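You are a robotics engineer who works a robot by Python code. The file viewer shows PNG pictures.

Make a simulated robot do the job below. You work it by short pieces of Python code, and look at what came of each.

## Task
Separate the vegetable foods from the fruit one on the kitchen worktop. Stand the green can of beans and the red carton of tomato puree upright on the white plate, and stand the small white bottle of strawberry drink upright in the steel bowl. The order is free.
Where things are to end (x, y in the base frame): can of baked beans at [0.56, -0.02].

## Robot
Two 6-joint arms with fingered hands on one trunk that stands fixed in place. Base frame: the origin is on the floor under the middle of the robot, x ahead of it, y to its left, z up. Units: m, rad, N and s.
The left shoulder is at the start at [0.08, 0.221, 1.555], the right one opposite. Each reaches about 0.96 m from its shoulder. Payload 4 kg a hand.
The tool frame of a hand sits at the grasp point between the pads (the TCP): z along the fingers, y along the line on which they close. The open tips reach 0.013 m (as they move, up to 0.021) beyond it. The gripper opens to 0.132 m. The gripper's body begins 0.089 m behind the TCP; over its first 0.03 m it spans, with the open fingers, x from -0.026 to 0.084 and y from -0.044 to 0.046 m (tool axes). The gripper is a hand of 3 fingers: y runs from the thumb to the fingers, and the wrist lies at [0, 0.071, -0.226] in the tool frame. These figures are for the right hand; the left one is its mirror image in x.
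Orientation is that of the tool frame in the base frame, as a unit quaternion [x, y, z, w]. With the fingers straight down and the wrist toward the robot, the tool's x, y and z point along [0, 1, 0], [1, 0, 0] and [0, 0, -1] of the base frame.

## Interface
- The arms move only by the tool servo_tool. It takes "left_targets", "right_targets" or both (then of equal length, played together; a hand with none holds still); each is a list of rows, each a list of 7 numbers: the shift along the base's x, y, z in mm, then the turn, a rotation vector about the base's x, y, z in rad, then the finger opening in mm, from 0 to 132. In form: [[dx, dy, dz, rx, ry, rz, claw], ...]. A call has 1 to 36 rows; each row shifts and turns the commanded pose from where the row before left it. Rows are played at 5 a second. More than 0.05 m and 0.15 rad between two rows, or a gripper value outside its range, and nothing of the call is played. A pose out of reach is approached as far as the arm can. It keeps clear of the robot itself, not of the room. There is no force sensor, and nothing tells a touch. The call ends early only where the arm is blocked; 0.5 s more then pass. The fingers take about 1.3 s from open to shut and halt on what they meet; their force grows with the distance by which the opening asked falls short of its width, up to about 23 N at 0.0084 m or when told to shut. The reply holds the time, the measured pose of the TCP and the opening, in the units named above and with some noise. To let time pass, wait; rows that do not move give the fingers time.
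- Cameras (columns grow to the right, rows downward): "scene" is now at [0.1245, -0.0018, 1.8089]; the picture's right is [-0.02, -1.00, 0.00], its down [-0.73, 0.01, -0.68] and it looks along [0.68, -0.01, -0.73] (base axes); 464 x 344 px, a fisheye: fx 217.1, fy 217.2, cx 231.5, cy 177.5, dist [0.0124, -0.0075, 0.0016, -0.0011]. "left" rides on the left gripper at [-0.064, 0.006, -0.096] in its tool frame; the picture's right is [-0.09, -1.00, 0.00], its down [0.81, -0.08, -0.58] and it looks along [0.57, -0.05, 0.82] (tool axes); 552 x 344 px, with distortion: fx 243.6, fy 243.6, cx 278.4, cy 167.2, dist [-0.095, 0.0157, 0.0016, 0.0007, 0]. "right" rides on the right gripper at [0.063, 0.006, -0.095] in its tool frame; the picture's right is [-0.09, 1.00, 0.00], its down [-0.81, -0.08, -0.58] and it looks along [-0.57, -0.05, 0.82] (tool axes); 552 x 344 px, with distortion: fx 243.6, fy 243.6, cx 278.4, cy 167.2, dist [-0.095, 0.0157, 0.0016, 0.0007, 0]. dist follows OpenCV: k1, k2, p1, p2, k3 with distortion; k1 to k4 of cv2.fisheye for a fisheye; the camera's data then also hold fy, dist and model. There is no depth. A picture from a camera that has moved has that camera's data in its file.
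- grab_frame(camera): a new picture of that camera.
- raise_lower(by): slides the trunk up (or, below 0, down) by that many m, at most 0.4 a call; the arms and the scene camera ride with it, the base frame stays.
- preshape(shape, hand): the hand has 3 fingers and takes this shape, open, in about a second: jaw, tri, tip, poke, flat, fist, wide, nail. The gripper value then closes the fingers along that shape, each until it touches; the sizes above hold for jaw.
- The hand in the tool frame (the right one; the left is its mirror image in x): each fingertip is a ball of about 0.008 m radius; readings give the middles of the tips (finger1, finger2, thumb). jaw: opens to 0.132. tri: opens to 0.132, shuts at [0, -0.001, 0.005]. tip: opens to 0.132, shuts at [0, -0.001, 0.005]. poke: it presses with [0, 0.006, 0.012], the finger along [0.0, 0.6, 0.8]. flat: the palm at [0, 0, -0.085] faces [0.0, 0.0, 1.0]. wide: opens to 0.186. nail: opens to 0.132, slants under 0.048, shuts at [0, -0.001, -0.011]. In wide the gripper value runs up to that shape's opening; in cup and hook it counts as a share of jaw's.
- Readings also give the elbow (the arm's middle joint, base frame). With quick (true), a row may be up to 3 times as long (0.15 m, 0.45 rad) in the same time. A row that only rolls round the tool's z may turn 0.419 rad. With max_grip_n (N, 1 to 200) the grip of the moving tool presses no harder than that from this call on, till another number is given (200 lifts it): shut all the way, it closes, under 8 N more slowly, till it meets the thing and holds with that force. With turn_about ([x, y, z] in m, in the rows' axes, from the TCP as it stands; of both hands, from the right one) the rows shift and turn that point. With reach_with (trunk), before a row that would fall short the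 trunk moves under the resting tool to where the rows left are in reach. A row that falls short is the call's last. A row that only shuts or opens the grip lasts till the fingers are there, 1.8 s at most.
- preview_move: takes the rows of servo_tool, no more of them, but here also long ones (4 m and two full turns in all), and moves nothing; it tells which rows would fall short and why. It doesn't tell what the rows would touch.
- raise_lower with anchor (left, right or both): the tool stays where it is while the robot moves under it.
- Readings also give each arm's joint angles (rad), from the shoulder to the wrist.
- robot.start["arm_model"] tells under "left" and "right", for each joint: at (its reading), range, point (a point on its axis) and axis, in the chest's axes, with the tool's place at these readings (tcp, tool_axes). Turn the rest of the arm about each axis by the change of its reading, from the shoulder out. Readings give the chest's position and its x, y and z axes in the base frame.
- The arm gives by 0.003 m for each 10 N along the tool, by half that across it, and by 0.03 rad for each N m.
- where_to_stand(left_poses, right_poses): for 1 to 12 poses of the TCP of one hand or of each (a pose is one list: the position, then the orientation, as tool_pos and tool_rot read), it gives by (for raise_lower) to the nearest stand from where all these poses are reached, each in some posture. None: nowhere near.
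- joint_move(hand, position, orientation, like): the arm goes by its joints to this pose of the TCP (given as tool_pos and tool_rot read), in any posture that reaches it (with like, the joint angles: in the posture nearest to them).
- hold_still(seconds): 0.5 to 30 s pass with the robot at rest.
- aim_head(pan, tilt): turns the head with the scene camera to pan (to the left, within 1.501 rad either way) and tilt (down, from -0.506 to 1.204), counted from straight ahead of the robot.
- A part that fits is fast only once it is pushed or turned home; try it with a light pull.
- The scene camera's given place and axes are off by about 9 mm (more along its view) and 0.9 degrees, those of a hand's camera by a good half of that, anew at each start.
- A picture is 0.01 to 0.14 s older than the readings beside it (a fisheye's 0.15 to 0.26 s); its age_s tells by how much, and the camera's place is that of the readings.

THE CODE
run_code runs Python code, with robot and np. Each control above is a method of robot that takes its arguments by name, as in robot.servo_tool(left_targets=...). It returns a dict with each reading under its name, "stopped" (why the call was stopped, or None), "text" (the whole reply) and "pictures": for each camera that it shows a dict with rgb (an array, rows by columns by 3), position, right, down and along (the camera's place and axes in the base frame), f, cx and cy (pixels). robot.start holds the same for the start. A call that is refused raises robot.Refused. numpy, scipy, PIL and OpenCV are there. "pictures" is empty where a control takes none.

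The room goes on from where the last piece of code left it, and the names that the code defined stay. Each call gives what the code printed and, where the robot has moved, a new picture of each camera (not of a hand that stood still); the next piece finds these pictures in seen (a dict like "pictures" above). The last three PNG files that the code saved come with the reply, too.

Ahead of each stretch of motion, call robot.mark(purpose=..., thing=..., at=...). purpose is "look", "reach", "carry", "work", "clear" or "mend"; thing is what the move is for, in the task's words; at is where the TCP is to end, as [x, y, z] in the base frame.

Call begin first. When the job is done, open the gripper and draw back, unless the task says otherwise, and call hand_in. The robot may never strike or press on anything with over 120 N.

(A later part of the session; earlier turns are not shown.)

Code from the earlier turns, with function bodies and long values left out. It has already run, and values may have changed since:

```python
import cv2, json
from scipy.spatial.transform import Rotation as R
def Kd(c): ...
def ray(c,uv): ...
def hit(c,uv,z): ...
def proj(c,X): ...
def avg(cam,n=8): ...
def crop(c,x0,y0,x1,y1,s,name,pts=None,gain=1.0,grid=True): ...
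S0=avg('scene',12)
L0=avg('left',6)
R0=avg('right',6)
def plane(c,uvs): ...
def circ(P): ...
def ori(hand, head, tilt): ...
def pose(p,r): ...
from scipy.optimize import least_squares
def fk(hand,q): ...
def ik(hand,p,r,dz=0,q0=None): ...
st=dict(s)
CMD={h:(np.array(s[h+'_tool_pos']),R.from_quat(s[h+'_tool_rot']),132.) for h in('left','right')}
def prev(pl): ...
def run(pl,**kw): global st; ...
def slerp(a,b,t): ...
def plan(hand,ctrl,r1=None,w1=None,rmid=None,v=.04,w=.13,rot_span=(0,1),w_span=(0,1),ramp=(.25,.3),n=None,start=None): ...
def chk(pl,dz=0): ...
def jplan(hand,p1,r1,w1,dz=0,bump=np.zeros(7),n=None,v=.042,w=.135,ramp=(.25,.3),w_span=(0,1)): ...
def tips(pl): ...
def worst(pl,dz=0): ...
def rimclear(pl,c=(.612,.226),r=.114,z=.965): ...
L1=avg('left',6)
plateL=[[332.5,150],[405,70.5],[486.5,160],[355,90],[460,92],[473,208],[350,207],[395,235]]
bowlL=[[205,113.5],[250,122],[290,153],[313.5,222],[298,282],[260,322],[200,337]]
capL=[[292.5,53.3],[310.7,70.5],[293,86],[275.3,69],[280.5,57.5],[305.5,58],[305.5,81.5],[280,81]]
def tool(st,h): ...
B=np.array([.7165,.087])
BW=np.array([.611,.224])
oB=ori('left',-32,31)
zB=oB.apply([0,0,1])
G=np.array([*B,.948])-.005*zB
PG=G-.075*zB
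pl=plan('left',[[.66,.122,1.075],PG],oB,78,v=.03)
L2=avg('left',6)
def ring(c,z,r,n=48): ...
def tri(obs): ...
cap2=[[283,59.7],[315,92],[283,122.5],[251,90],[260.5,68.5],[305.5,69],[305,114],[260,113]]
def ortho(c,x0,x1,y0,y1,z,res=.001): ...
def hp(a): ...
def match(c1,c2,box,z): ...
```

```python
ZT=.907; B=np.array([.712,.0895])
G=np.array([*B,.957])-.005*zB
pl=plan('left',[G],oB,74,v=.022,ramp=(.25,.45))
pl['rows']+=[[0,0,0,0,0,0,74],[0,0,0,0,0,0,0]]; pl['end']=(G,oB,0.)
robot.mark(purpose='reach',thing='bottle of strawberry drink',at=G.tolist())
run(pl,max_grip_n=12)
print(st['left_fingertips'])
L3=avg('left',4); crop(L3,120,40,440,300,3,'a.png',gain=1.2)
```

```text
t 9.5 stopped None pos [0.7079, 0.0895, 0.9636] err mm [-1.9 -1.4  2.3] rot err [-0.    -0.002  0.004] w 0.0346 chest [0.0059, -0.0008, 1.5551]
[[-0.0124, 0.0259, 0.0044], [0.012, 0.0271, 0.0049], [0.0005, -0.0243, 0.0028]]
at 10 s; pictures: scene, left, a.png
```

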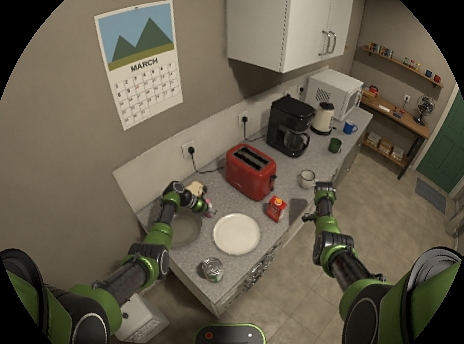

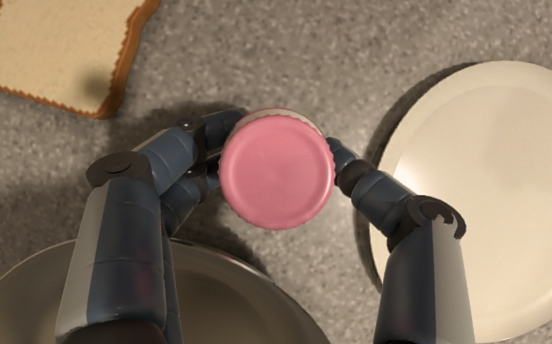

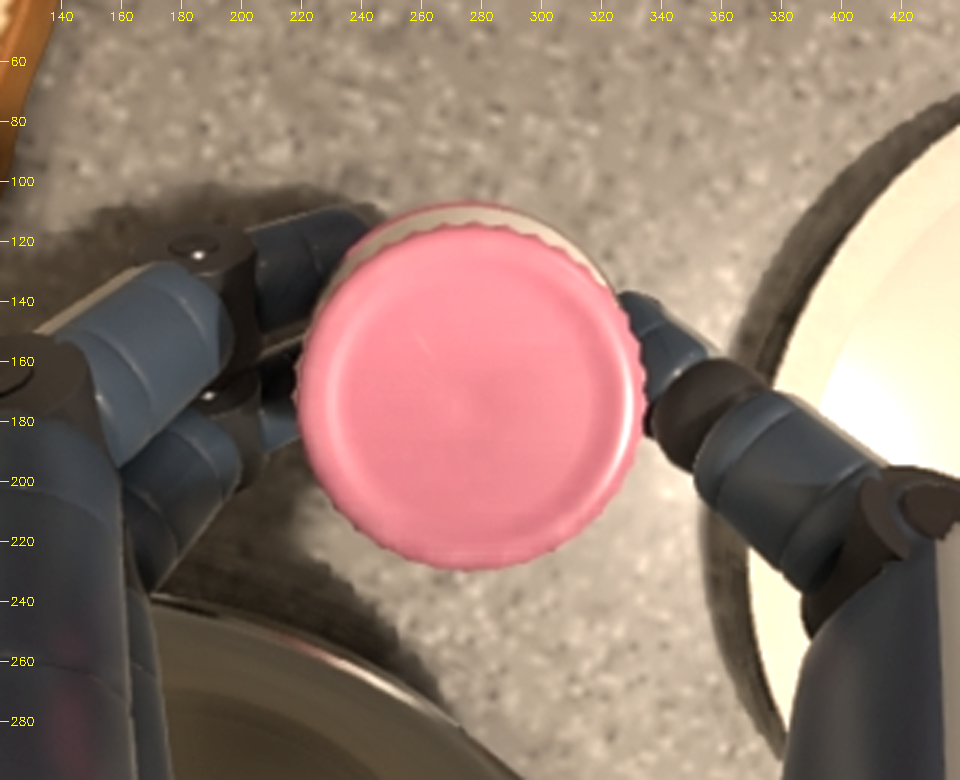

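```python
cap3=[[277,114],[334,172],[277,229.5],[219,171],[236,131],[318,131.5],[317,213],[236,212]]
for z in (1.0,1.005,1.01): print(z,circ(hit(L3,cap3,z)))
for z in (.965,.97,.975): print(z,circ(hit(L3,[[277,107],[238,124],[315,126],[255,111],[298,112]],z)))
for z in (.9,.905,.91,.915):
    print(z,[match(L1,L3,b,z) for b in ((.75,.78,.02,.08),(.76,.79,.08,.13))],[match(L2,L3,b,z) for b in ((.75,.78,.02,.08),(.76,.79,.08,.13))])
for z in (.96,.965,.97,.975): print('rim',z,circ(hit(L1,bowlL,z)),np.linalg.norm(hit(L3,[[172,238],[230,254],[275,283],[310,318],[30,258]],z)[:,:2]-circ(hit(L1,bowlL,z))[0],axis=1).round(4))
oB2=ori('left',-15,31)
Pb=np.array([*BW,.957+.012])-.005*oB2.apply([0,0,1])
pl=plan('left',[[G[0]+.003,G[1]-.003,1.055],[.665,.155,1.075],[Pb[0],Pb[1],1.06],Pb],oB2,0,v=.03,rot_span=(.2,.8))
print(np.c_[pl['P'],np.linalg.norm(pl['P'][:,:2]-BW,axis=1)].round(3)); prev(pl)
```

```text
1.0 (array([0.7079, 0.0928]), 0.0187)
1.005 (array([0.7084, 0.0928]), 0.0175)
1.01 (array([0.7089, 0.0927]), 0.0163)
0.965 (array([0.7109, 0.0903]), 0.0233)
0.97 (array([0.7111, 0.0904]), 0.0223)
0.975 (array([0.7113, 0.0905]), 0.0212)
0.9 [(-3, 1, 0.24), (-3, 1, 0.8)] [(-2, 1, 0.62), (-2, 2, 0.94)]
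0.905 [(-2, 1, 0.26), (-2, 0, 0.82)] [(-1, 1, 0.65), (-2, 1, 0.92)]
0.91 [(-1, 1, 0.31), (-2, -1, 0.82)] [(-1, 1, 0.71), (-1, 1, 0.92)]
0.915 [(-1, 0, 0.4), (-1, -2, 0.8)] [(-1, 1, 0.74), (-1, 0, 0.89)]
rim 0.96 (array([0.6107, 0.2246]), 0.117) [0.1122 0.1137 0.1128 0.1126 0.1132]
rim 0.965 (array([0.611 , 0.2232]), 0.1147) [0.1133 0.1147 0.1136 0.1126 0.1124]
rim 0.97 (array([0.6113, 0.2218]), 0.1124) [0.1145 0.1158 0.1143 0.1128 0.1118]
rim 0.975 (array([0.6115, 0.2203]), 0.1101) [0.1156 0.1168 0.1151 0.1129 0.1114]
[[0.71  0.091 0.961 0.166]
 [0.71  0.091 0.965 0.166]
 [0.71  0.091 0.977 0.166]
 [0.71  0.091 0.997 0.166]
 [0.708 0.094 1.024 0.162]
 [0.701 0.104 1.051 0.15 ]
 [0.687 0.124 1.066 0.126]
 [0.67  0.147 1.07  0.097]
 [0.652 0.17  1.07  0.068]
 [0.634 0.193 1.067 0.039]
 [0.619 0.211 1.05  0.015]
 [0.612 0.22  1.024 0.004]
 [0.609 0.224 1.002 0.002]
 [0.609 0.224 0.986 0.002]
 [0.609 0.225 0.976 0.003]
 [0.609 0.225 0.973 0.003]]
15 rows; every row is in reach
left fingertips at the last pose, as now bent (base frame): [[0.626, 0.245, 0.977], [0.606, 0.252, 0.965], [0.602, 0.2, 0.972]]
at 10 s; pictures: scene
```

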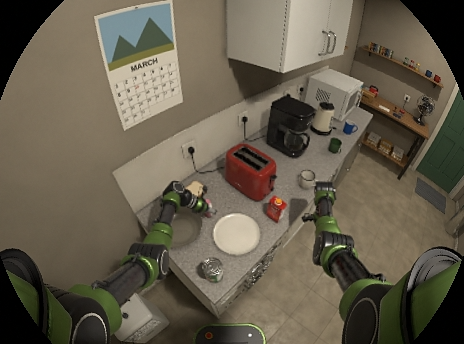

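```python
Pb=np.array([*BW,.957+.004])-.005*oB2.apply([0,0,1])
pl=plan('left',[[G[0]+.003,G[1]-.003,1.05],[.665,.155,1.07],[Pb[0],Pb[1],1.055],Pb],oB2,0,v=.03,rot_span=(.2,.8),ramp=(.25,.4))
robot.mark(purpose='carry',thing='bottle of strawberry drink',at=Pb.tolist())
run(pl)
print(st['left_fingertips'])
L4=avg('left',4); S4=avg('scene',6); crop(L4,0,0,552,344,2,'a.png',gain=1.4)
```

```text
t 13.0 stopped None pos [0.6067, 0.2228, 0.9697] err mm [-1.8 -1.9  4.4] rot err [ 0.002 -0.002  0.   ] w 0.0348 chest [0.0039, -0.0009, 1.5559]
[[-0.0122, 0.0233, 0.0043], [0.0119, 0.0272, 0.0047], [-0.0006, -0.0249, 0.0036]]
at 13 s; pictures: scene, left, a.png
```

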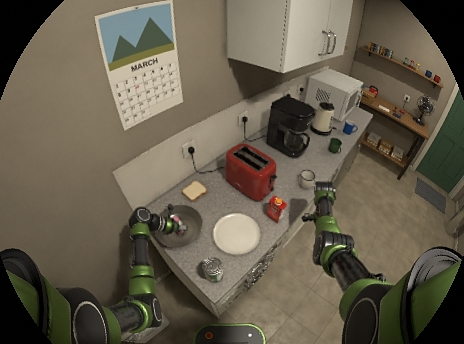

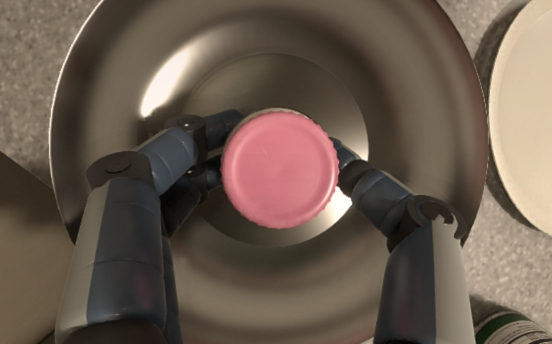

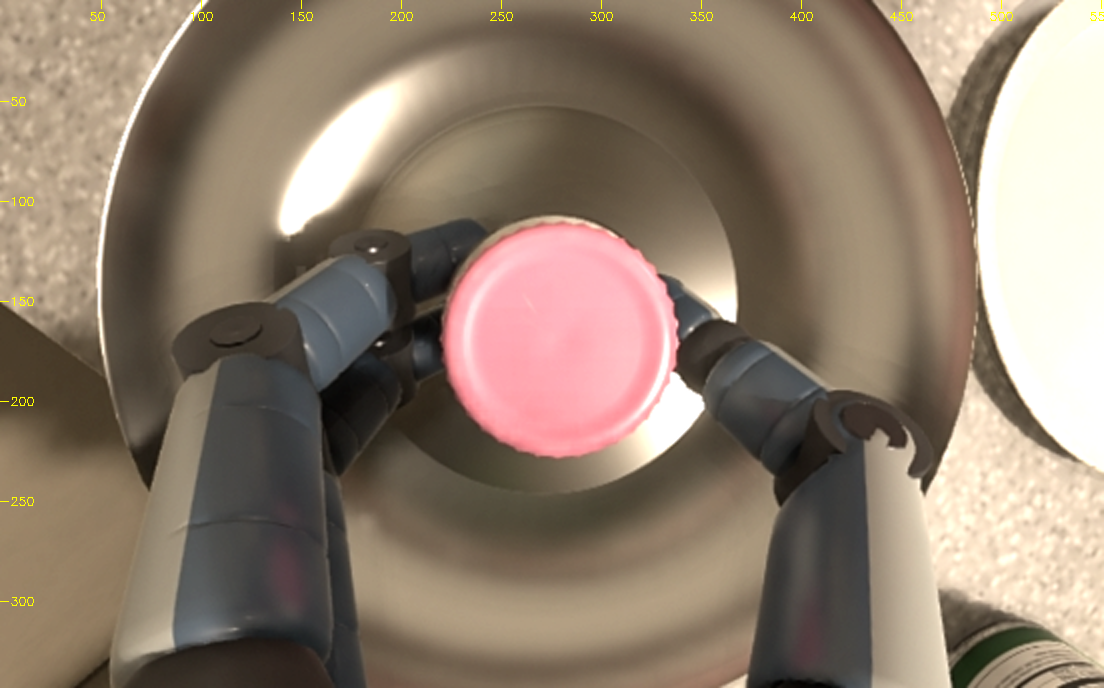

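```python
fl4=[[272,52],[368,148],[275,246],[200,86],[340,78],[345,216],[205,215]]
fl1=[[212,162],[267.5,216],[212,274],[157,220],[252,177],[251,258],[172,258]]
for z in (.905,.91,.915,.92,.925): print(z,circ(hit(L1,fl1,z)),circ(hit(L4,fl4,z)))
rim4=[[49,140],[62,65],[97,2],[436,2],[474,65],[488,135],[480,200],[56,200]]
for z in (.96,.965,.97): print('rim',z,circ(hit(L1,bowlL,z)),circ(hit(L4,rim4,z)))
cap4=[[279.5,110.5],[338.5,168],[279.5,228],[220.5,169],[238,127],[321,127],[321,211],[238,211]]
for z in (1.012,1.016,1.02): print('cap',z,circ(hit(L4,cap4,z)))
for z in (.9,.905,.91,.915):
    print(z,[match(L1,L4,b,z) for b in ((.69,.72,.35,.40),(.50,.53,.05,.085),(.68,.70,.03,.07))],[match(L0,L4,b,z) for b in ((.69,.72,.38,.41),)])
r=robot.grab_frame(camera='left'); print({k:v for k,v in r.items() if k in('left_tool_pos','time_s')}, r['pictures']['left']['position'],L4['position'])
```

```text
0.905 (array([0.6107, 0.2254]), 0.0702) (array([0.6112, 0.2221]), 0.0724)
0.91 (array([0.6109, 0.2243]), 0.0691) (array([0.6112, 0.2222]), 0.0704)
0.915 (array([0.6111, 0.2231]), 0.068) (array([0.6112, 0.2224]), 0.0684)
0.92 (array([0.6114, 0.2219]), 0.0668) (array([0.6112, 0.2225]), 0.0664)
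0.925 (array([0.6116, 0.2207]), 0.0657) (array([0.6113, 0.2227]), 0.0644)
rim 0.96 (array([0.6107, 0.2246]), 0.117) (array([0.6116, 0.2237]), 0.122)
rim 0.965 (array([0.611 , 0.2232]), 0.1147) (array([0.6117, 0.2239]), 0.1171)
rim 0.97 (array([0.6113, 0.2218]), 0.1124) (array([0.6117, 0.224 ]), 0.1122)
cap 1.012 (array([0.6057, 0.2251]), 0.018)
cap 1.016 (array([0.6061, 0.2252]), 0.017)
cap 1.02 (array([0.6064, 0.2254]), 0.016)
0.9 [(-11, -9, 0.37), (-3, -5, 0.25), (2, -7, 0.37)] [(1, 4, 0.49)]
0.905 [(-7, -12, 0.3), (-1, -2, 0.29), (1, -4, 0.44)] [(3, 2, 0.59)]
0.91 [(-9, -12, 0.27), (0, 2, 0.28), (-1, 0, 0.51)] [(6, -1, 0.94)]
0.915 [(-10, -12, 0.23), (2, 5, 0.25), (-2, 3, 0.48)] [(8, -4, 0.71)]
{} [0.6122 0.2278 1.0853] [0.6122 0.2278 1.0853]
at 13 s; pictures: none, as the robot has not moved
```

```python
ZT=.909
print('carton foot',hit(L1,[[466.5,54],[504,74.5],[470,38]],ZT).round(3))
for t in (30,35,40,45):
    o=ori('right',46,t)
    print(t,[(round(ik('right',p,o,dz)[1],4),ik('right',p,o,dz)[0][[3,5]].round(2).tolist()) for dz in (0,) for p in ([.693,-.242,.985],[.693,-.242,1.04],[.655,-.28,1.07],[.645,-.075,1.04],[.645,-.075,.99],[.61,-.13,1.10])])
print('can top',[ (z,circ(hit(S0,[[211.5,257],[222,266],[212,274.8],[202,265.5]],z))) for z in (1.0,1.02)])
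print('can foot L1',circ(hit(L1,[[396,293],[382,299],[373,313],[371,327],[375,340]],ZT)))
for head in (-10,-25):
  for t in (25,31,40):
    o=ori('left',head,t)
    print(head,t,[(round(ik('left',p,o)[1],4),ik('left',p,o)[0][[3,5]].round(2).tolist()) for p in ([.37,.08,1.11],[.40,.055,.98],[.56,-.02,1.03],[.56,-.02,.99])])
```

```text
carton foot [[ 0.701 -0.201  0.909]
 [ 0.652 -0.252  0.909]
 [ 0.723 -0.221  0.909]]
30 [(np.float64(0.0), [0.54, -1.75]), (np.float64(0.0), [0.85, -1.92]), (np.float64(0.0203), [1.08, -2.02]), (np.float64(0.0), [1.25, -1.83]), (np.float64(0.0), [1.09, -1.72]), (np.float64(0.0061), [1.55, -2.02])]
35 [(np.float64(0.0), [0.56, -1.74]), (np.float64(0.0), [0.87, -1.9]), (np.float64(0.0141), [1.11, -2.02]), (np.float64(0.0), [1.28, -1.79]), (np.float64(0.0), [1.11, -1.69]), (np.float64(0.0), [1.56, -2.01])]
40 [(np.float64(0.0), [0.55, -1.73]), (np.float64(0.0), [0.88, -1.89]), (np.float64(0.0078), [1.12, -2.02]), (np.float64(0.0), [1.29, -1.76]), (np.float64(0.0), [1.12, -1.66]), (np.float64(0.0), [1.57, -1.97])]
45 [(np.float64(0.0), [0.51, -1.71]), (np.float64(0.0), [0.86, -1.87]), (np.float64(0.0017), [1.11, -2.02]), (np.float64(0.0), [1.29, -1.72]), (np.float64(0.0), [1.12, -1.64]), (np.float64(0.0), [1.58, -1.93])]
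can top [(1.0, (array([0.4118, 0.0674]), 0.038)), (1.02, (array([0.4047, 0.0657]), 0.037))]
can foot L1 (array([0.3947, 0.0496]), 0.039)
-10 25 [(np.float64(0.0), [2.43, -1.55]), (np.float64(0.0), [2.01, -1.22]), (np.float64(0.0), [1.69, -1.31]), (np.float64(0.0), [1.58, -1.21])]
-10 31 [(np.float64(0.0), [2.44, -1.41]), (np.float64(0.0), [2.02, -1.09]), (np.float64(0.0), [1.72, -1.2]), (np.float64(0.0), [1.61, -1.11])]
-10 40 [(np.float64(0.0), [2.44, -1.2]), (np.float64(0.0), [2.01, -0.9]), (np.float64(0.0), [1.75, -1.04]), (np.float64(0.0), [1.64, -0.95])]
-25 25 [(np.float64(0.0), [2.38, -1.78]), (np.float64(0.0), [1.97, -1.46]), (np.float64(0.0), [1.63, -1.5]), (np.float64(0.0), [1.52, -1.41])]
-25 31 [(np.float64(0.0), [2.4, -1.68]), (np.float64(0.0), [1.98, -1.37]), (np.float64(0.0), [1.67, -1.41]), (np.float64(0.0), [1.56, -1.33])]
-25 40 [(np.float64(0.0), [2.4, -1.53]), (np.float64(0.0), [1.97, -1.24]), (np.float64(0.0), [1.7, -1.27]), (np.float64(0.0), [1.59, -1.2])]
at 13 s; pictures: none, as the robot has not moved
```

```python
oC=ori('left',-32,30); zB2=oB2.apply([0,0,1])
HC=np.array([.37,.075,1.10])
p0=CMD['left'][0]
pl=plan('left',[p0-.075*zB2+[0,0,.02],[.50,.19,1.115],HC],oC,112,start=(p0,oB2,72.),v=.04,rot_span=(.3,1),w_span=(.25,.9))
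pl['rows']=[[0,0,0,0,0,0,48.],[0,0,0,0,0,0,72.]]+pl['rows']
print(pl['P'].round(3)); t=robot.preview_move(left_targets=pl['rows'])['text']; print(t); assert 'every row is in reach' in t
robot.mark(purpose='clear',thing='bottle of strawberry drink',at=HC.tolist())
run(pl)
L5=avg('left',6); S5=avg('scene',8); crop(L5,0,0,552,344,2,'a.png',gain=1.1); crop(S5,140,170,310,310,7,'b.png',gain=1.2)
```

```text
[[0.609 0.225 0.965]
 [0.606 0.225 0.971]
 [0.599 0.227 0.987]
 [0.585 0.228 1.013]
 [0.566 0.225 1.046]
 [0.543 0.217 1.075]
 [0.516 0.198 1.094]
 [0.487 0.175 1.102]
 [0.457 0.151 1.104]
 [0.428 0.126 1.104]
 [0.403 0.104 1.103]
 [0.384 0.088 1.102]
 [0.374 0.078 1.1  ]
 [0.37  0.075 1.1  ]]
every row is in reach
left fingertips at the last pose, as now bent (base frame): [[0.392, 0.088, 1.103], [0.375, 0.101, 1.091], [0.356, 0.053, 1.099]]
t 17.6 stopped None pos [0.3682, 0.0767, 1.1023] err mm [-1.8  1.7  2.3] rot err [ 0.002 -0.001  0.003] w 0.1118 chest [0.0035, -0.0005, 1.5557]
at 18 s; pictures: scene, left, a.png, b.png
```

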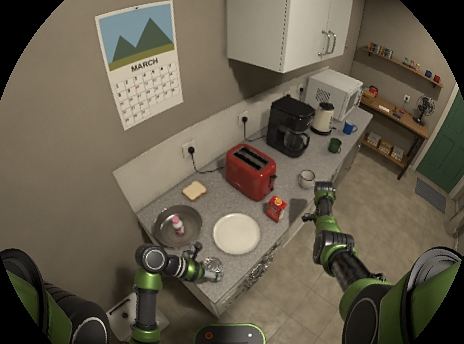

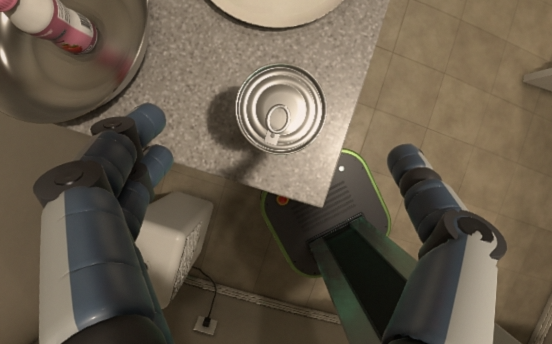

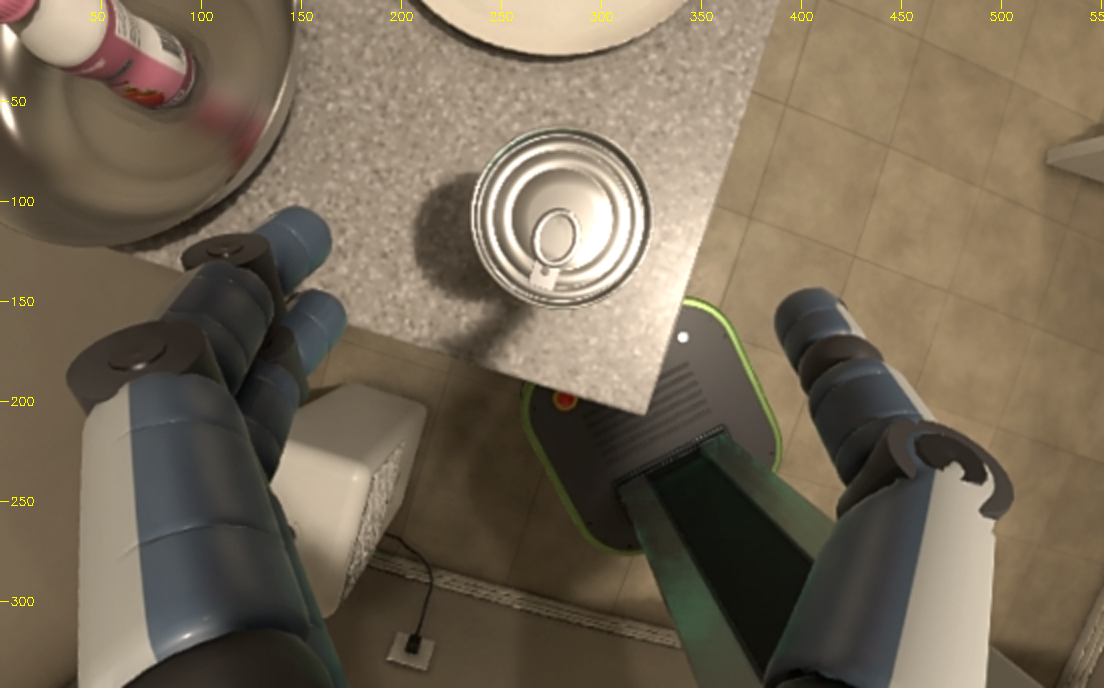

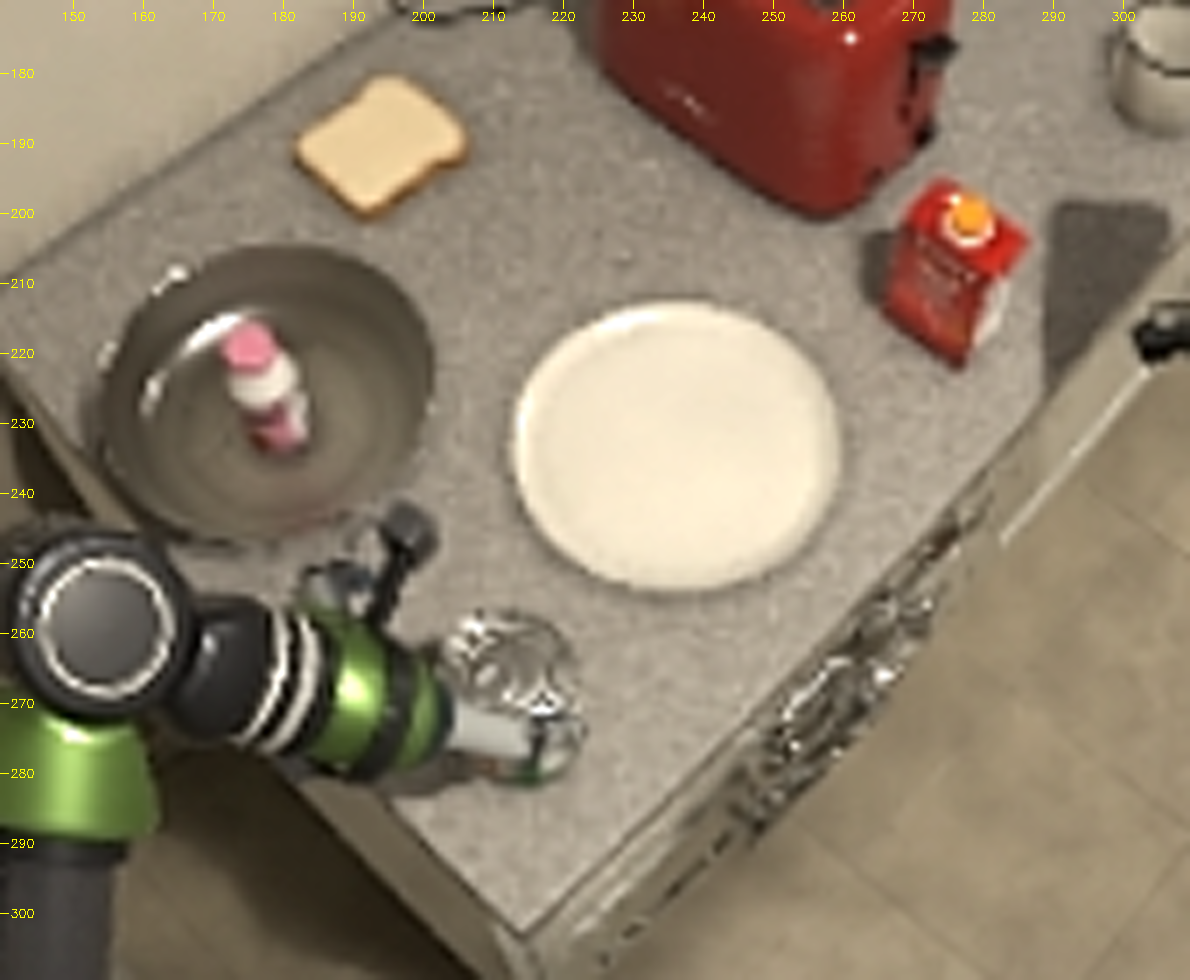

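```python
can5=[[280,63.5],[325,108],[280,153],[235,108],[248,76],[312,76.5],[312,140],[248,140]]
for z in (1.01,1.015,1.02,1.025): print('can',z,circ(hit(L5,can5,z)))
print('corner',hit(L5,[[323,206.5]],ZT).round(4),'plate edge',np.linalg.norm(hit(L5,[[210,1],[240,20],[278,28],[315,20],[342,1]],.922)[:,:2]-circ(hit(L1,plateL,.922))[0],axis=1).round(4),circ(hit(L1,plateL,.922)))
X=np.array([hit(L5,[[323,206.5]],ZT)[0],[.712,.0895,1.01],[.701,-.201,ZT],[.652,-.252,ZT],[*circ(hit(L5,can5,1.018))[0],1.018],[*circ(hit(L1,plateL,.922))[0],.922]])
U=np.array([[214,303.3],[206.4,201],[266,214.5],[277,223],[211.9,265.8],[236.3,233.6]])
def adj(c,x):
    d=dict(c); Q=R.from_rotvec(x[3:]); d['position']=c['position']+x[:3]
    for k in('right','down','along'): d[k]=Q.apply(c[k])
    return d
o=least_squares(lambda x:np.r_[(proj(adj(S0,x),X)-U).ravel()/.6,x[:3]/.006,x[3:]/.012],np.zeros(6)); SX=o.x; print(SX.round(4),(o.fun[:12]*.6).round(1))
Sc=adj(S0,SX)
for z in (1.01,1.02,1.03): print(z,hit(Sc,[[274,195],[287,204],[281,210],[268.5,201]],z).round(3).tolist())
print('toaster',hit(Sc,[[225,179],[252,200],[262,199.5],[271,191]],ZT).round(3).tolist(), 'mug',hit(Sc,[[305,184]],ZT).round(3), 'lever',hit(Sc,[[274,176.5]],1.03).round(3))
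oK=ori('right',46,42); HK=np.array([.672,-.268,1.075])
print(ik('right',HK,oK)[:2])
for c1,c2,pit in (([.66,-.41,.99],[.68,-.35,1.08],1.0),([.67,-.41,.99],[.70,-.34,1.08],1.1),([.68,-.40,.99],[.71,-.33,1.08],1.2)):
    rm=R.from_rotvec([0,-pit,0])*slerp(CMD['right'][1],oK,.25)
    pl=plan('right',[c1,c2,HK],oK,80,rmid=rm,w=.145); print(worst(pl)); prev(pl)
```

```text
can 1.01 (array([0.3987, 0.0534]), 0.038)
can 1.015 (array([0.3982, 0.0539]), 0.0371)
can 1.02 (array([0.3976, 0.0545]), 0.0361)
can 1.025 (array([0.3971, 0.0551]), 0.0352)
corner [[0.272  0.0495 0.909 ]] plate edge [0.1119 0.1117 0.1125 0.112  0.1111] (array([ 0.5965, -0.0474]), 0.1117)
[-0.0053 -0.0009  0.004  -0.0158  0.0009  0.0017] [ 0.   0.2 -0.2  0.3  0.2  0.2  0.5 -0.3 -0.3  0.6 -0.1 -1. ]
1.01 [[0.746, -0.23, 1.01], [0.692, -0.285, 1.01], [0.659, -0.25, 1.01], [0.711, -0.199, 1.01]]
1.02 [[0.738, -0.227, 1.02], [0.684, -0.281, 1.02], [0.652, -0.247, 1.02], [0.704, -0.196, 1.02]]
1.03 [[0.731, -0.224, 1.03], [0.677, -0.278, 1.03], [0.645, -0.244, 1.03], [0.696, -0.194, 1.03]]
toaster [[0.942, 0.004, 0.909], [0.794, -0.137, 0.909], [0.796, -0.19, 0.909], [0.853, -0.246, 0.909]] mug [[ 0.901 -0.456  0.909]] lever [[ 0.848 -0.242  1.03 ]]
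(array([ 0.36335503,  0.56074477,  0.        ,  1.07480414,  0.92757573,
       -2.00999875,  0.37926998]), np.float64(5.133989717729591e-13))
(np.float64(0.0), [-2.0, -2.0, -1.97, -1.93, -1.88, -1.85, -1.84, -1.86, -1.9])
16 rows; every row is in reach
right fingertips at the last pose, as now bent (base frame): [[0.732, -0.311, 1.08], [0.72, -0.324, 1.064], [0.619, -0.214, 1.073]]
(np.float64(0.0), [-2.0, -1.99, -1.96, -1.91, -1.85, -1.8, -1.78, -1.79, -1.82])
16 rows; every row is in reach
right fingertips at the last pose, as now bent (base frame): [[0.732, -0.311, 1.08], [0.72, -0.324, 1.064], [0.619, -0.215, 1.073]]
(np.float64(0.0), [-2.0, -2.0, -1.97, -1.92, -1.85, -1.79, -1.75, -1.72, -1.72])
18 rows; every row is in reach
right fingertips at the last pose, as now bent (base frame): [[0.732, -0.311, 1.08], [0.72, -0.324, 1.064], [0.619, -0.214, 1.073]]
at 18 s; pictures: scene
```

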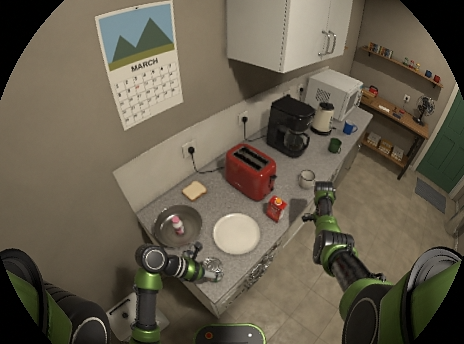

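```python
K=np.array([.694,-.239]); HK=np.array([.675,-.262,1.072]); oK=ori('right',46,42)
rm=R.from_rotvec([0,-1.0,0])*slerp(CMD['right'][1],oK,.25)
pl=plan('right',[[.66,-.41,.99],[.68,-.35,1.08],HK],oK,82,rmid=rm,w=.145)
u=np.array([np.cos(np.radians(46)),np.sin(np.radians(46))]); vv=np.array([u[1],-u[0]])
def boxd(T_):
    q=np.c_[np.abs((T_[:,:2]-K)@u)-.038,np.abs((T_[:,:2]-K)@vv)-.024,T_[:,2]-1.035]; return np.linalg.norm(np.maximum(q,0),axis=1).min()-.008
cl=[boxd(p+r.apply([[.012,w/2000+.009,.005],[-.012,w/2000+.009,.005],[0,-w/2000-.009,.004]])) for p,r,w in zip(pl['P'],pl['R'],pl['W'])]
print(np.round(cl,3)); t=robot.preview_move(right_targets=pl['rows'])['text']; print(t)
assert 'every row is in reach' in t and min(cl)>.02
robot.mark(purpose='reach',thing='carton of tomato puree',at=HK.tolist())
run(pl)
R1=avg('right',6); crop(R1,0,0,552,344,2,'a.png',gain=1.1)
```

```text
[0.103 0.103 0.102 0.101 0.103 0.105 0.108 0.109 0.091 0.072 0.051 0.033
 0.021 0.021 0.028 0.032 0.03 ]
every row is in reach
right fingertips at the last pose, as now bent (base frame): [[0.735, -0.305, 1.077], [0.723, -0.318, 1.061], [0.622, -0.208, 1.07]]
t 21.9 stopped None pos [0.6737, -0.2636, 1.0731] err mm [-1.3 -1.6  1.1] rot err [-0.003  0.     0.002] w 0.0841 chest [0.0034, -0.0005, 1.5557]
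at 22 s; pictures: scene, right, a.png
```

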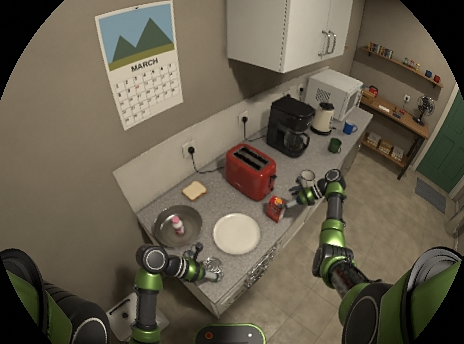

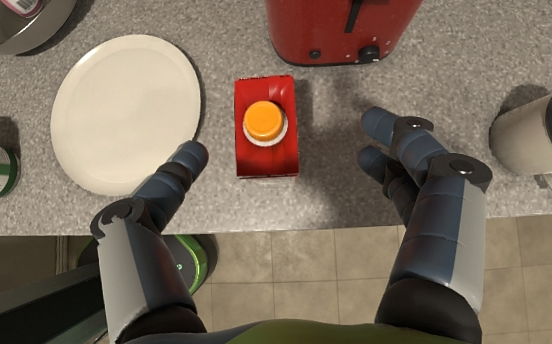

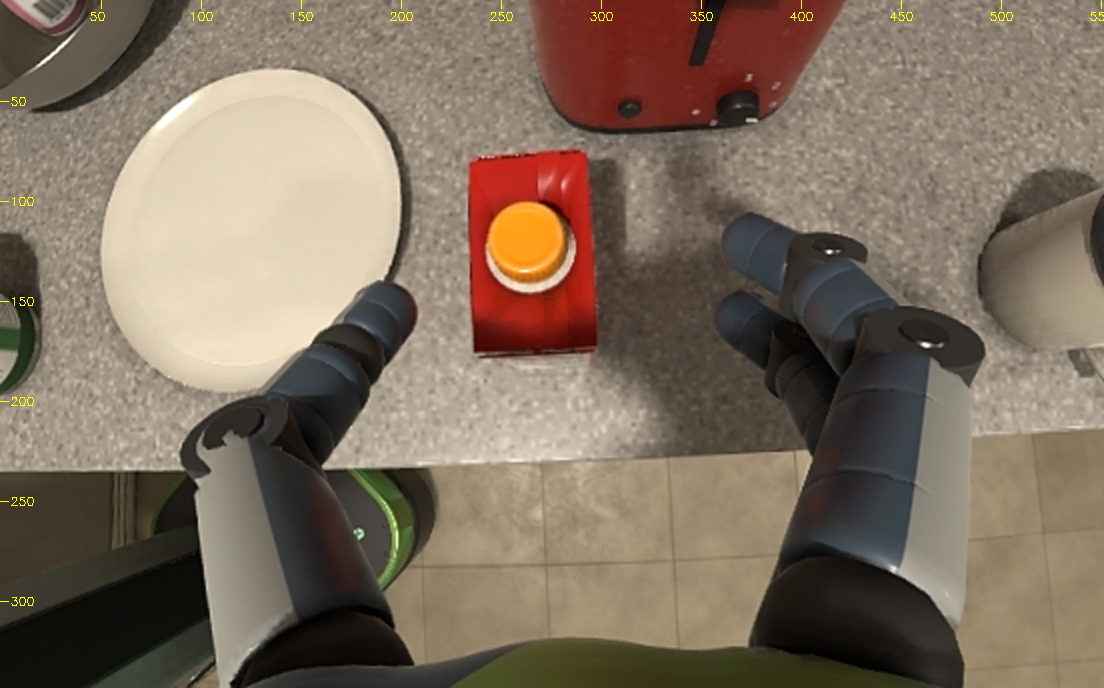

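```python
p,r=tool(st,'right'); tp=p+r.apply(st['right_fingertips']); print(proj(R1,tp).round(1))
crop(R1,170,60,410,200,5,'a.png',pts=proj(R1,tp),gain=1.3)
top1=[[234,78.5],[292.5,74.5],[298,174],[236.5,176.5]]
for z in (1.0,1.01,1.02,1.03):
    Q=hit(R1,top1,z)[:,:2]; a=(Q[0]-Q[3]+Q[1]-Q[2])/2; b=(Q[1]-Q[0]+Q[2]-Q[3])/2
    print(z,Q.round(3).tolist(),Q.mean(0).round(4),'len',np.linalg.norm(a).round(4),np.linalg.norm(b).round(4),'head',np.degrees(np.arctan2(a[1],a[0])).round(1),np.degrees(np.arctan2(b[1],b[0])).round(1))
plateR=[[135,34],[199.5,100],[50,125],[115,195],[175,46],[80,62],[65,168],[196,135]]
for z in (.915,.922,.93): print('plate',z,circ(hit(R1,plateR,z)))
flR=[[135,48],[191,105],[62,125],[115,183],[170,57],[88,70],[74,163]]
flL=[[343.5,148],[405,83],[473,160],[362,100],[452,103],[462,199],[355,193]]
for z in (.91,.915,.92): print('plate floor',z,circ(hit(R1,flR,z)),circ(hit(L1,flL,z)))
for z in (.9,.905,.91,.915):
    print(z,[match(L1,R1,b,z) for b in ((.71,.75,-.13,-.08),(.56,.61,-.22,-.18))],[match(L2,R1,b,z) for b in ((.71,.75,-.13,-.08),)])
```

```text
[[386.1 118.4]
 [378.  162.4]
 [179.8 159.2]]
1.0 [[0.704, -0.181], [0.737, -0.215], [0.679, -0.272], [0.646, -0.238]] [ 0.6916 -0.2268] len 0.0813 0.0479 head 44.8 -45.9
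1.01 [[0.702, -0.186], [0.733, -0.219], [0.679, -0.273], [0.647, -0.241]] [ 0.6902 -0.2297] len 0.0769 0.0453 head 44.8 -45.9
1.02 [[0.699, -0.192], [0.729, -0.222], [0.678, -0.273], [0.648, -0.243]] [ 0.6887 -0.2326] len 0.0725 0.0428 head 44.8 -45.9
1.03 [[0.697, -0.197], [0.726, -0.226], [0.677, -0.274], [0.649, -0.245]] [ 0.6873 -0.2355] len 0.0681 0.0402 head 44.8 -45.9
plate 0.915 (array([ 0.5986, -0.0498]), 0.1063)
plate 0.922 (array([ 0.6003, -0.0557]), 0.1035)
plate 0.93 (array([ 0.6023, -0.0626]), 0.1004)
plate floor 0.91 (array([ 0.5973, -0.0502]), 0.0919) (array([ 0.5961, -0.0513]), 0.0974)
plate floor 0.915 (array([ 0.5985, -0.0544]), 0.0903) (array([ 0.5966, -0.048 ]), 0.0958)
plate floor 0.92 (array([ 0.5997, -0.0586]), 0.0886) (array([ 0.597 , -0.0447]), 0.0942)
0.9 [(-5, 8, 0.47), (0, -3, 0.27)] [(-4, 9, 0.32)]
0.905 [(-5, 1, 0.7), (2, 9, 0.29)] [(-4, 2, 0.32)]
0.91 [(-4, -6, 0.72), (3, 1, 0.35)] [(-5, -6, 0.31)]
0.915 [(-4, -12, 0.57), (4, -6, 0.39)] [(12, 9, 0.14)]
at 22 s; pictures: a.png
```

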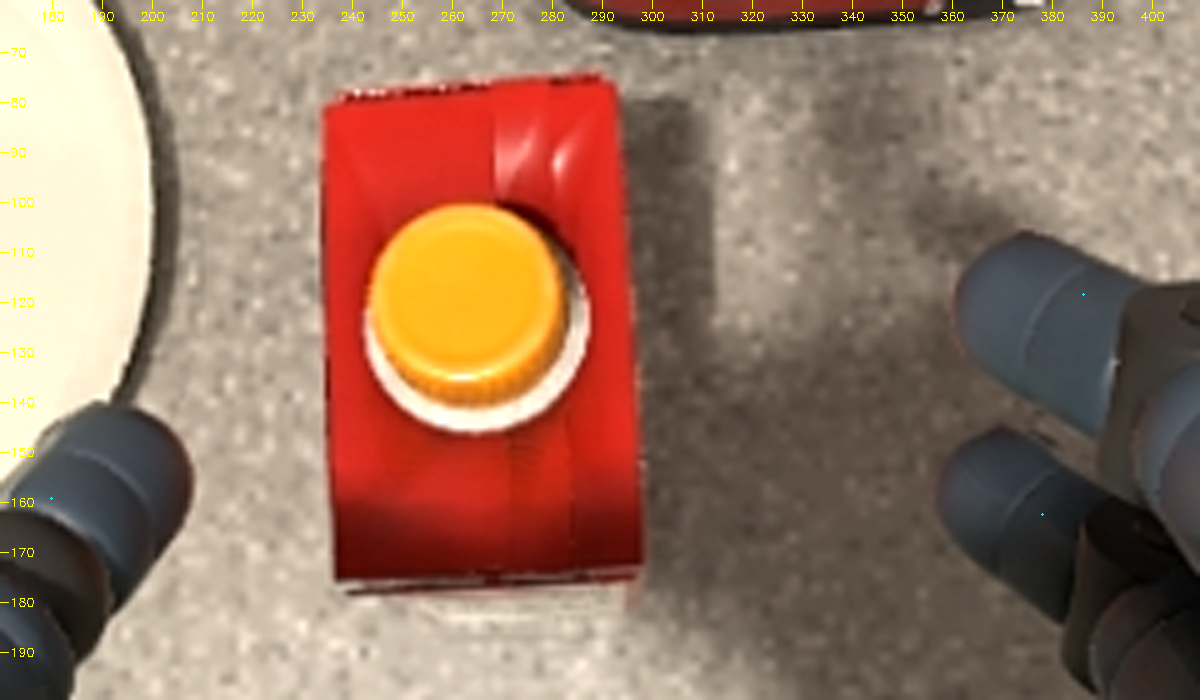

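```python
V={'L0':L0,'L1':L1,'L2':L2,'L3':L3,'L4':L4,'L5':L5,'R0':R0,'R1':R1}
def cadj(c,x):
    M=np.c_[c['right'],c['down'],c['along']]; d=dict(c); d['position']=c['position']+M@x[:3]; M2=M@R.from_rotvec(x[3:]).as_matrix()
    d['right'],d['down'],d['along']=M2.T; return d
def matches(a,b,z=.908,hw=16,sr=12,thr=.62):
    x0,x1,y0,y1=.25,.95,-.45,.5
    def o(c):
        X,Y=np.meshgrid(np.arange(x0,x1,.001),np.arange(y0,y1,.001),indexing='ij'); Pw=np.c_[X.ravel(),Y.ravel(),np.full(X.size,z)]
        D=Pw-c['position']; n=np.c_[D@c['right'],D@c['down']]/(D@c['along'])[:,None]; ok=((D@c['along'])>0)&(np.linalg.norm(n,axis=1)<1.6)
        uv=proj(c,Pw); ok&=(uv[:,0]>2)&(uv[:,0]<549)&(uv[:,1]>2)&(uv[:,1]<341); uv=uv.reshape(*X.shape,2).astype(np.float32)
        im=cv2.remap(c['rgb'],uv[...,0],uv[...,1],cv2.INTER_CUBIC); return hp(im),ok.reshape(X.shape),im
    for k in(a,b):
        if k not in OC: OC[k]=o(V[k])
    (A,mA,iA),(Bq,mB,iB)=OC[a],OC[b]; out=[]
    for i in range(hw+sr,A.shape[0]-hw-sr,24):
        for j in range(hw+sr,A.shape[1]-hw-sr,24):
            if not(mA[i-hw:i+hw,j-hw:j+hw].all() and mB[i-hw:i+hw,j-hw:j+hw].all()): continue
            px,py=x0+i*.001,y0+j*.001
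            if px+py<.34 or px+py>1.16 or px-py<.245 or np.hypot(px-.597,py+.048)<.135 or np.hypot(px-.611,py-.223)<.135: continue
            pa=iA[i-hw:i+hw,j-hw:j+hw].astype(float); 
            if cv2.GaussianBlur(pa,(0,0),3).std((0,1)).max()>9 or np.ptp(pa.mean((0,1)))>45: continue
            m=cv2.matchTemplate(Bq[i-hw-sr:i+hw+sr,j-hw-sr:j+hw+sr],A[i-hw:i+hw,j-hw:j+hw],cv2.TM_CCOEFF_NORMED); u,v=np.unravel_index(m.argmax(),m.shape)
            if m.max()<thr or min(u,v)==0 or max(u,v)==2*sr: continue
            du=.5*(m[u-1,v]-m[u+1,v])/(m[u-1,v]-2*m[u,v]+m[u+1,v]); dv=.5*(m[u,v-1]-m[u,v+1])/(m[u,v-1]-2*m[u,v]+m[u,v+1])
            out.append(np.r_[proj(V[a],[px,py,z])[0],proj(V[b],[px+(u-sr+du)*.001,py+(v-sr+dv)*.001,z])[0]])
    return np.array(out)
OC={}; MT={}
import itertools
for a,b in itertools.combinations(V,2):
    m=matches(a,b)
    if len(m): MT[a,b]=m
print({k:len(v) for k,v in MT.items()})
```

```text
{('L0', 'L4'): 1, ('L1', 'L2'): 25, ('L1', 'L3'): 13, ('L1', 'L4'): 3, ('L1', 'L5'): 5, ('L1', 'R1'): 17, ('L2', 'L3'): 14, ('L2', 'L5'): 9, ('L2', 'R1'): 9, ('L3', 'R1'): 3, ('L4', 'L5'): 1, ('L4', 'R1'): 1, ('L5', 'R1'): 4}
at 22 s; pictures: none, as the robot has not moved
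```

```python
CIR={'plate':([.597,-.048,.922,.11],{'L1':plateL,'R1':plateR,'L5':[[210,1],[240,20],[278,28],[315,20],[342,1]],'L2':[[349.5,165],[465,44.5],[380,79],[545,95],[375,240]],'L4':[[489,110],[505,32],[520,200]]}),
     'pfloor':([.597,-.048,.914,.095],{'L1':flL,'R1':flR}),
     'bowl':([.611,.223,.967,.113],{'L1':bowlL,'L4':rim4,'L3':[[172,238],[230,254],[275,283],[310,318],[30,258]]}),
     'bfloor':([.611,.223,.917,.068],{'L1':fl1,'L4':fl4}),
     'cap':([.712,.0895,1.01,.016],{'L1':capL,'L2':cap2})}
names=list(V)
def cams(x):
    return {k:cadj(cadj(V[k],x[0:6] if k[0]=='L' else x[6:12]),x[13+4*len(CIR)+6*i:][:6]) for i,k in enumerate(names)}
def res(x):
    C=cams(x); out=[x[0:3]/.003,x[3:6]/.006,x[6:9]/.003,x[9:12]/.006]
    e=x[13+4*len(CIR):].reshape(-1,6); out+=[(e[:,:3]/.0007).ravel(),(e[:,3:]/.002).ravel()]
    for (a,b),m in MT.items(): out.append(((hit(C[a],m[:,:2],x[12])-hit(C[b],m[:,2:],x[12]))[:,:2]/.001).ravel())
    for i,(n,(_,ob)) in enumerate(CIR.items()):
        cx,cy,z,r=x[13+4*i:17+4*i]
        for k,uv in ob.items(): out.append((np.linalg.norm(hit(C[k],uv,z)[:,:2]-[cx,cy],axis=1)-r)/(.0012 if n!='pfloor' else .002))
    return np.concatenate(out)
x0=np.r_[np.zeros(12),.908,np.concatenate([c[0] for c in CIR.values()]),np.zeros(6*len(names))]
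o=least_squares(res,x0,loss='soft_l1',x_scale=.003); XB=o.x; C=cams(XB)
print('L',XB[:6].round(4),'R',XB[6:12].round(4),'ZT',XB[12].round(4),'rms',np.sqrt((o.fun**2).mean()).round(2),np.median(np.abs(o.fun)).round(2))
for i,n in enumerate(CIR): print(n,XB[13+4*i:17+4*i].round(4))
print('tips',proj(C['R1'],tp).round(1))
print('foot',hit(C['L1'],[[466.5,54],[504,74.5]],XB[12]).round(4).tolist())
for z in (1.01,1.02,1.03):
    Q=hit(C['R1'],top1,z)[:,:2]; a=(Q[0]-Q[3]+Q[1]-Q[2])/2; b=(Q[1]-Q[0]+Q[2]-Q[3])/2
    print(z,Q.round(3).tolist(),Q.mean(0).round(4),'len',np.linalg.norm(a).round(4),np.linalg.norm(b).round(4),'head',np.degrees(np.arctan2(a[1],a[0])).round(1))
for z in (1.01,1.015,1.02): print('can',z,circ(hit(C['L5'],can5,z)))
```

```text
L [-0.0012  0.0007  0.0046 -0.008  -0.0071  0.0025] R [ 0.0011  0.0025 -0.0071  0.0045 -0.0037 -0.0038] ZT 0.9018 rms 0.96 0.1
plate [ 0.594  -0.0444  0.9157  0.1106]
pfloor [ 0.5935 -0.0441  0.9088  0.0953]
bowl [0.6101 0.2273 0.9621 0.1151]
bfloor [0.6097 0.2255 0.9127 0.0675]
cap [0.7092 0.0933 1.0074 0.0156]
tips [[378.6 117.6]
 [371.7 159.4]
 [184.3 155.6]]
foot [[0.6974, -0.1965, 0.9018], [0.6491, -0.246, 0.9018]]
1.01 [[0.701, -0.184], [0.735, -0.218], [0.678, -0.275], [0.645, -0.241]] [ 0.6898 -0.2298] len 0.0801 0.0472 head 45.1
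1.02 [[0.699, -0.19], [0.731, -0.222], [0.677, -0.275], [0.646, -0.244]] [ 0.6883 -0.2328] len 0.0757 0.0446 head 45.1
1.03 [[0.697, -0.195], [0.727, -0.226], [0.676, -0.276], [0.647, -0.246]] [ 0.6869 -0.2357] len 0.0713 0.042 head 45.1
can 1.01 (array([0.3971, 0.0571]), 0.0371)
can 1.015 (array([0.3966, 0.0576]), 0.0362)
can 1.02 (array([0.3961, 0.0582]), 0.0352)
at 22 s; pictures: none, as the robot has not moved
```

```python
ZT=.902; K=np.array([.687,-.2355]); oK=ori('right',45.2,40); zK=oK.apply([0,0,1])
GK=np.array([*K,.986])-.005*zK+[.001,.001,-.001]
pl=plan('right',[GK+[-.006,-.006,.05],GK],oK,70,v=.022,ramp=(.25,.45),w_span=(.5,1))
pl['rows']+=[[0,0,0,0,0,0,70],[0,0,0,0,0,0,0]]; pl['end']=(GK,oK,0.)
t=robot.preview_move(right_targets=pl['rows'])['text']; print(t); assert 'every row is in reach' in t
robot.mark(purpose='reach',thing='carton of tomato puree',at=GK.tolist())
run(pl,max_grip_n=18)
print(st['right_fingertips']); GKm=np.array(st['right_tool_pos'])
R2=avg('right',4); crop(R2,0,0,552,344,2,'a.png',gain=1.1)
```

```text
every row is in reach
right fingertips at the last pose, as now bent (base frame): [[0.729, -0.263, 0.993], [0.716, -0.276, 0.977], [0.651, -0.2, 0.986]]
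t 25.5 stopped None pos [0.6845, -0.2359, 0.9885] err mm [-1.2  0.9 -0.3] rot err [-0.002  0.001  0.001] w 0.0419 chest [0.003, -0.0016, 1.5557]
[[0.0124, 0.0288, 0.0054], [-0.0114, 0.0284, 0.0051], [-0.0006, -0.0302, 0.0029]]
at 26 s; pictures: scene, right, a.png
```

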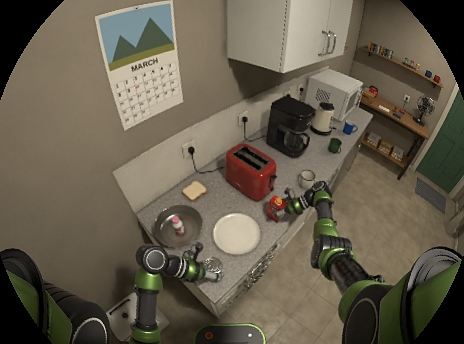

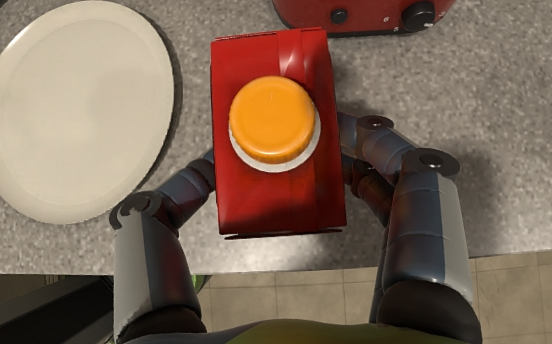

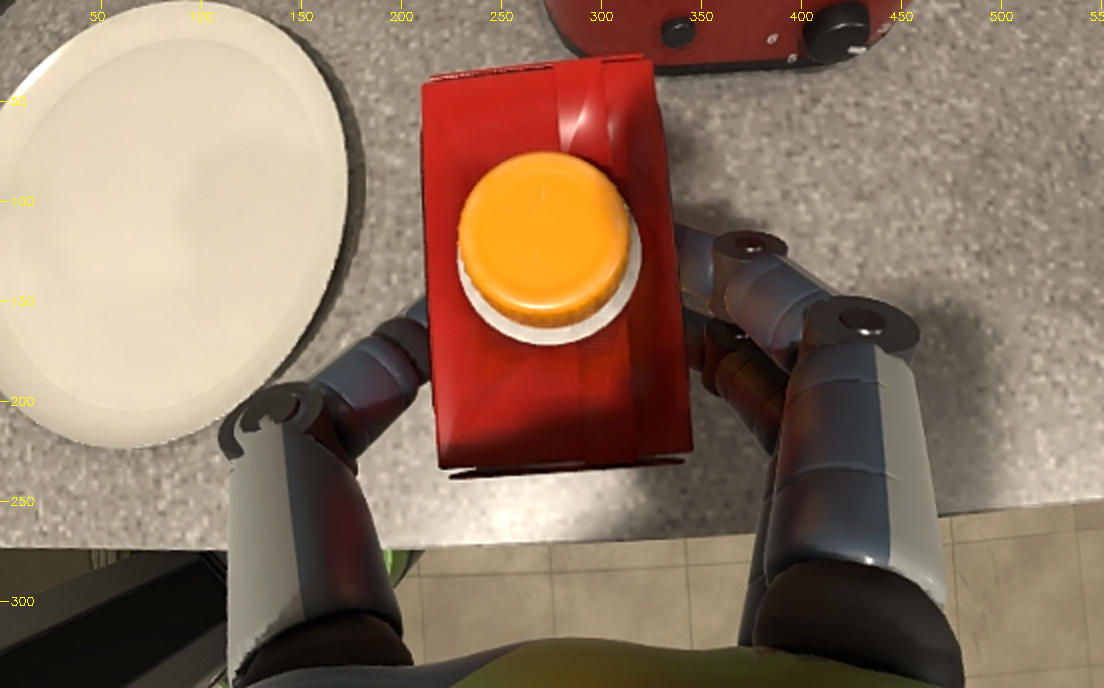

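```python
cR=lambda c:cadj(c,XB[6:12]); cL=lambda c:cadj(c,XB[0:6])
top2=[[210.5,41],[326,29],[346,224.5],[219,233]]
for z in (1.02,1.025,1.03):
    Q=hit(cR(R2),top2,z)[:,:2]; a=(Q[0]-Q[3]+Q[1]-Q[2])/2; b=(Q[1]-Q[0]+Q[2]-Q[3])/2
    print(z,Q.mean(0).round(4),'len',np.linalg.norm(a).round(4),np.linalg.norm(b).round(4),'head',np.degrees(np.arctan2(a[1],a[0])).round(1))
KT=np.array([.632,-.079]); PK=GK+[*(KT-K),.0065]
pl=plan('right',[GK+[0,0,.055],PK+[0,0,.05],PK],oK,0,v=.028,ramp=(.25,.45))
print(pl['P'].round(3)); prev(pl)
```

```text
1.02 [ 0.6901 -0.2342] len 0.0752 0.046 head 45.6
1.025 [ 0.6893 -0.2353] len 0.0709 0.0434 head 45.6
1.03 [ 0.6886 -0.2365] len 0.0666 0.0407 head 45.6
[[ 0.686 -0.237  0.989]
 [ 0.686 -0.237  0.993]
 [ 0.685 -0.235  1.005]
 [ 0.682 -0.226  1.023]
 [ 0.675 -0.205  1.037]
 [ 0.666 -0.181  1.043]
 [ 0.657 -0.156  1.045]
 [ 0.649 -0.132  1.043]
 [ 0.641 -0.109  1.037]
 [ 0.635 -0.093  1.027]
 [ 0.632 -0.084  1.015]
 [ 0.631 -0.081  1.004]
 [ 0.631 -0.08   0.998]
 [ 0.631 -0.08   0.995]]
13 rows; every row is in reach
right fingertips at the last pose, as now bent (base frame): [[0.658, -0.092, 1.0], [0.645, -0.105, 0.985], [0.61, -0.058, 0.994]]
at 26 s; pictures: scene
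```

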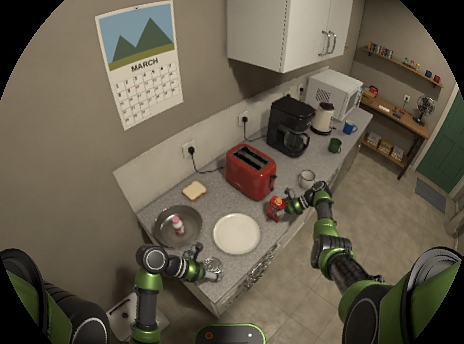

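```python
K=np.array([.689,-.2353]); PK=GK+[*(KT-K),.006]
pl=plan('right',[GK+[0,0,.055],PK+[0,0,.05],PK],oK,0,v=.028,ramp=(.25,.45))
robot.mark(purpose='carry',thing='carton of tomato puree',at=PK.tolist())
run(pl)
print(st['right_fingertips'], np.array(st['right_tool_pos'])-GKm)
R3=avg('right',4); crop(R3,0,0,552,344,2,'a.png',gain=1.0); S6=avg('scene',6); crop(S6,200,180,300,270,9,'b.png',gain=1.1)
```

```text
t 28.4 stopped None pos [0.6269, -0.081, 0.9968] err mm [-1.8 -0.5  2. ] rot err [0.    0.001 0.002] w 0.0419 chest [0.0032, -0.0013, 1.5557]
[[0.0124, 0.0288, 0.0054], [-0.0114, 0.0284, 0.0051], [-0.0006, -0.0302, 0.0029]] [-0.0576  0.1549  0.0083]
at 28 s; pictures: scene, right, a.png, b.png
```

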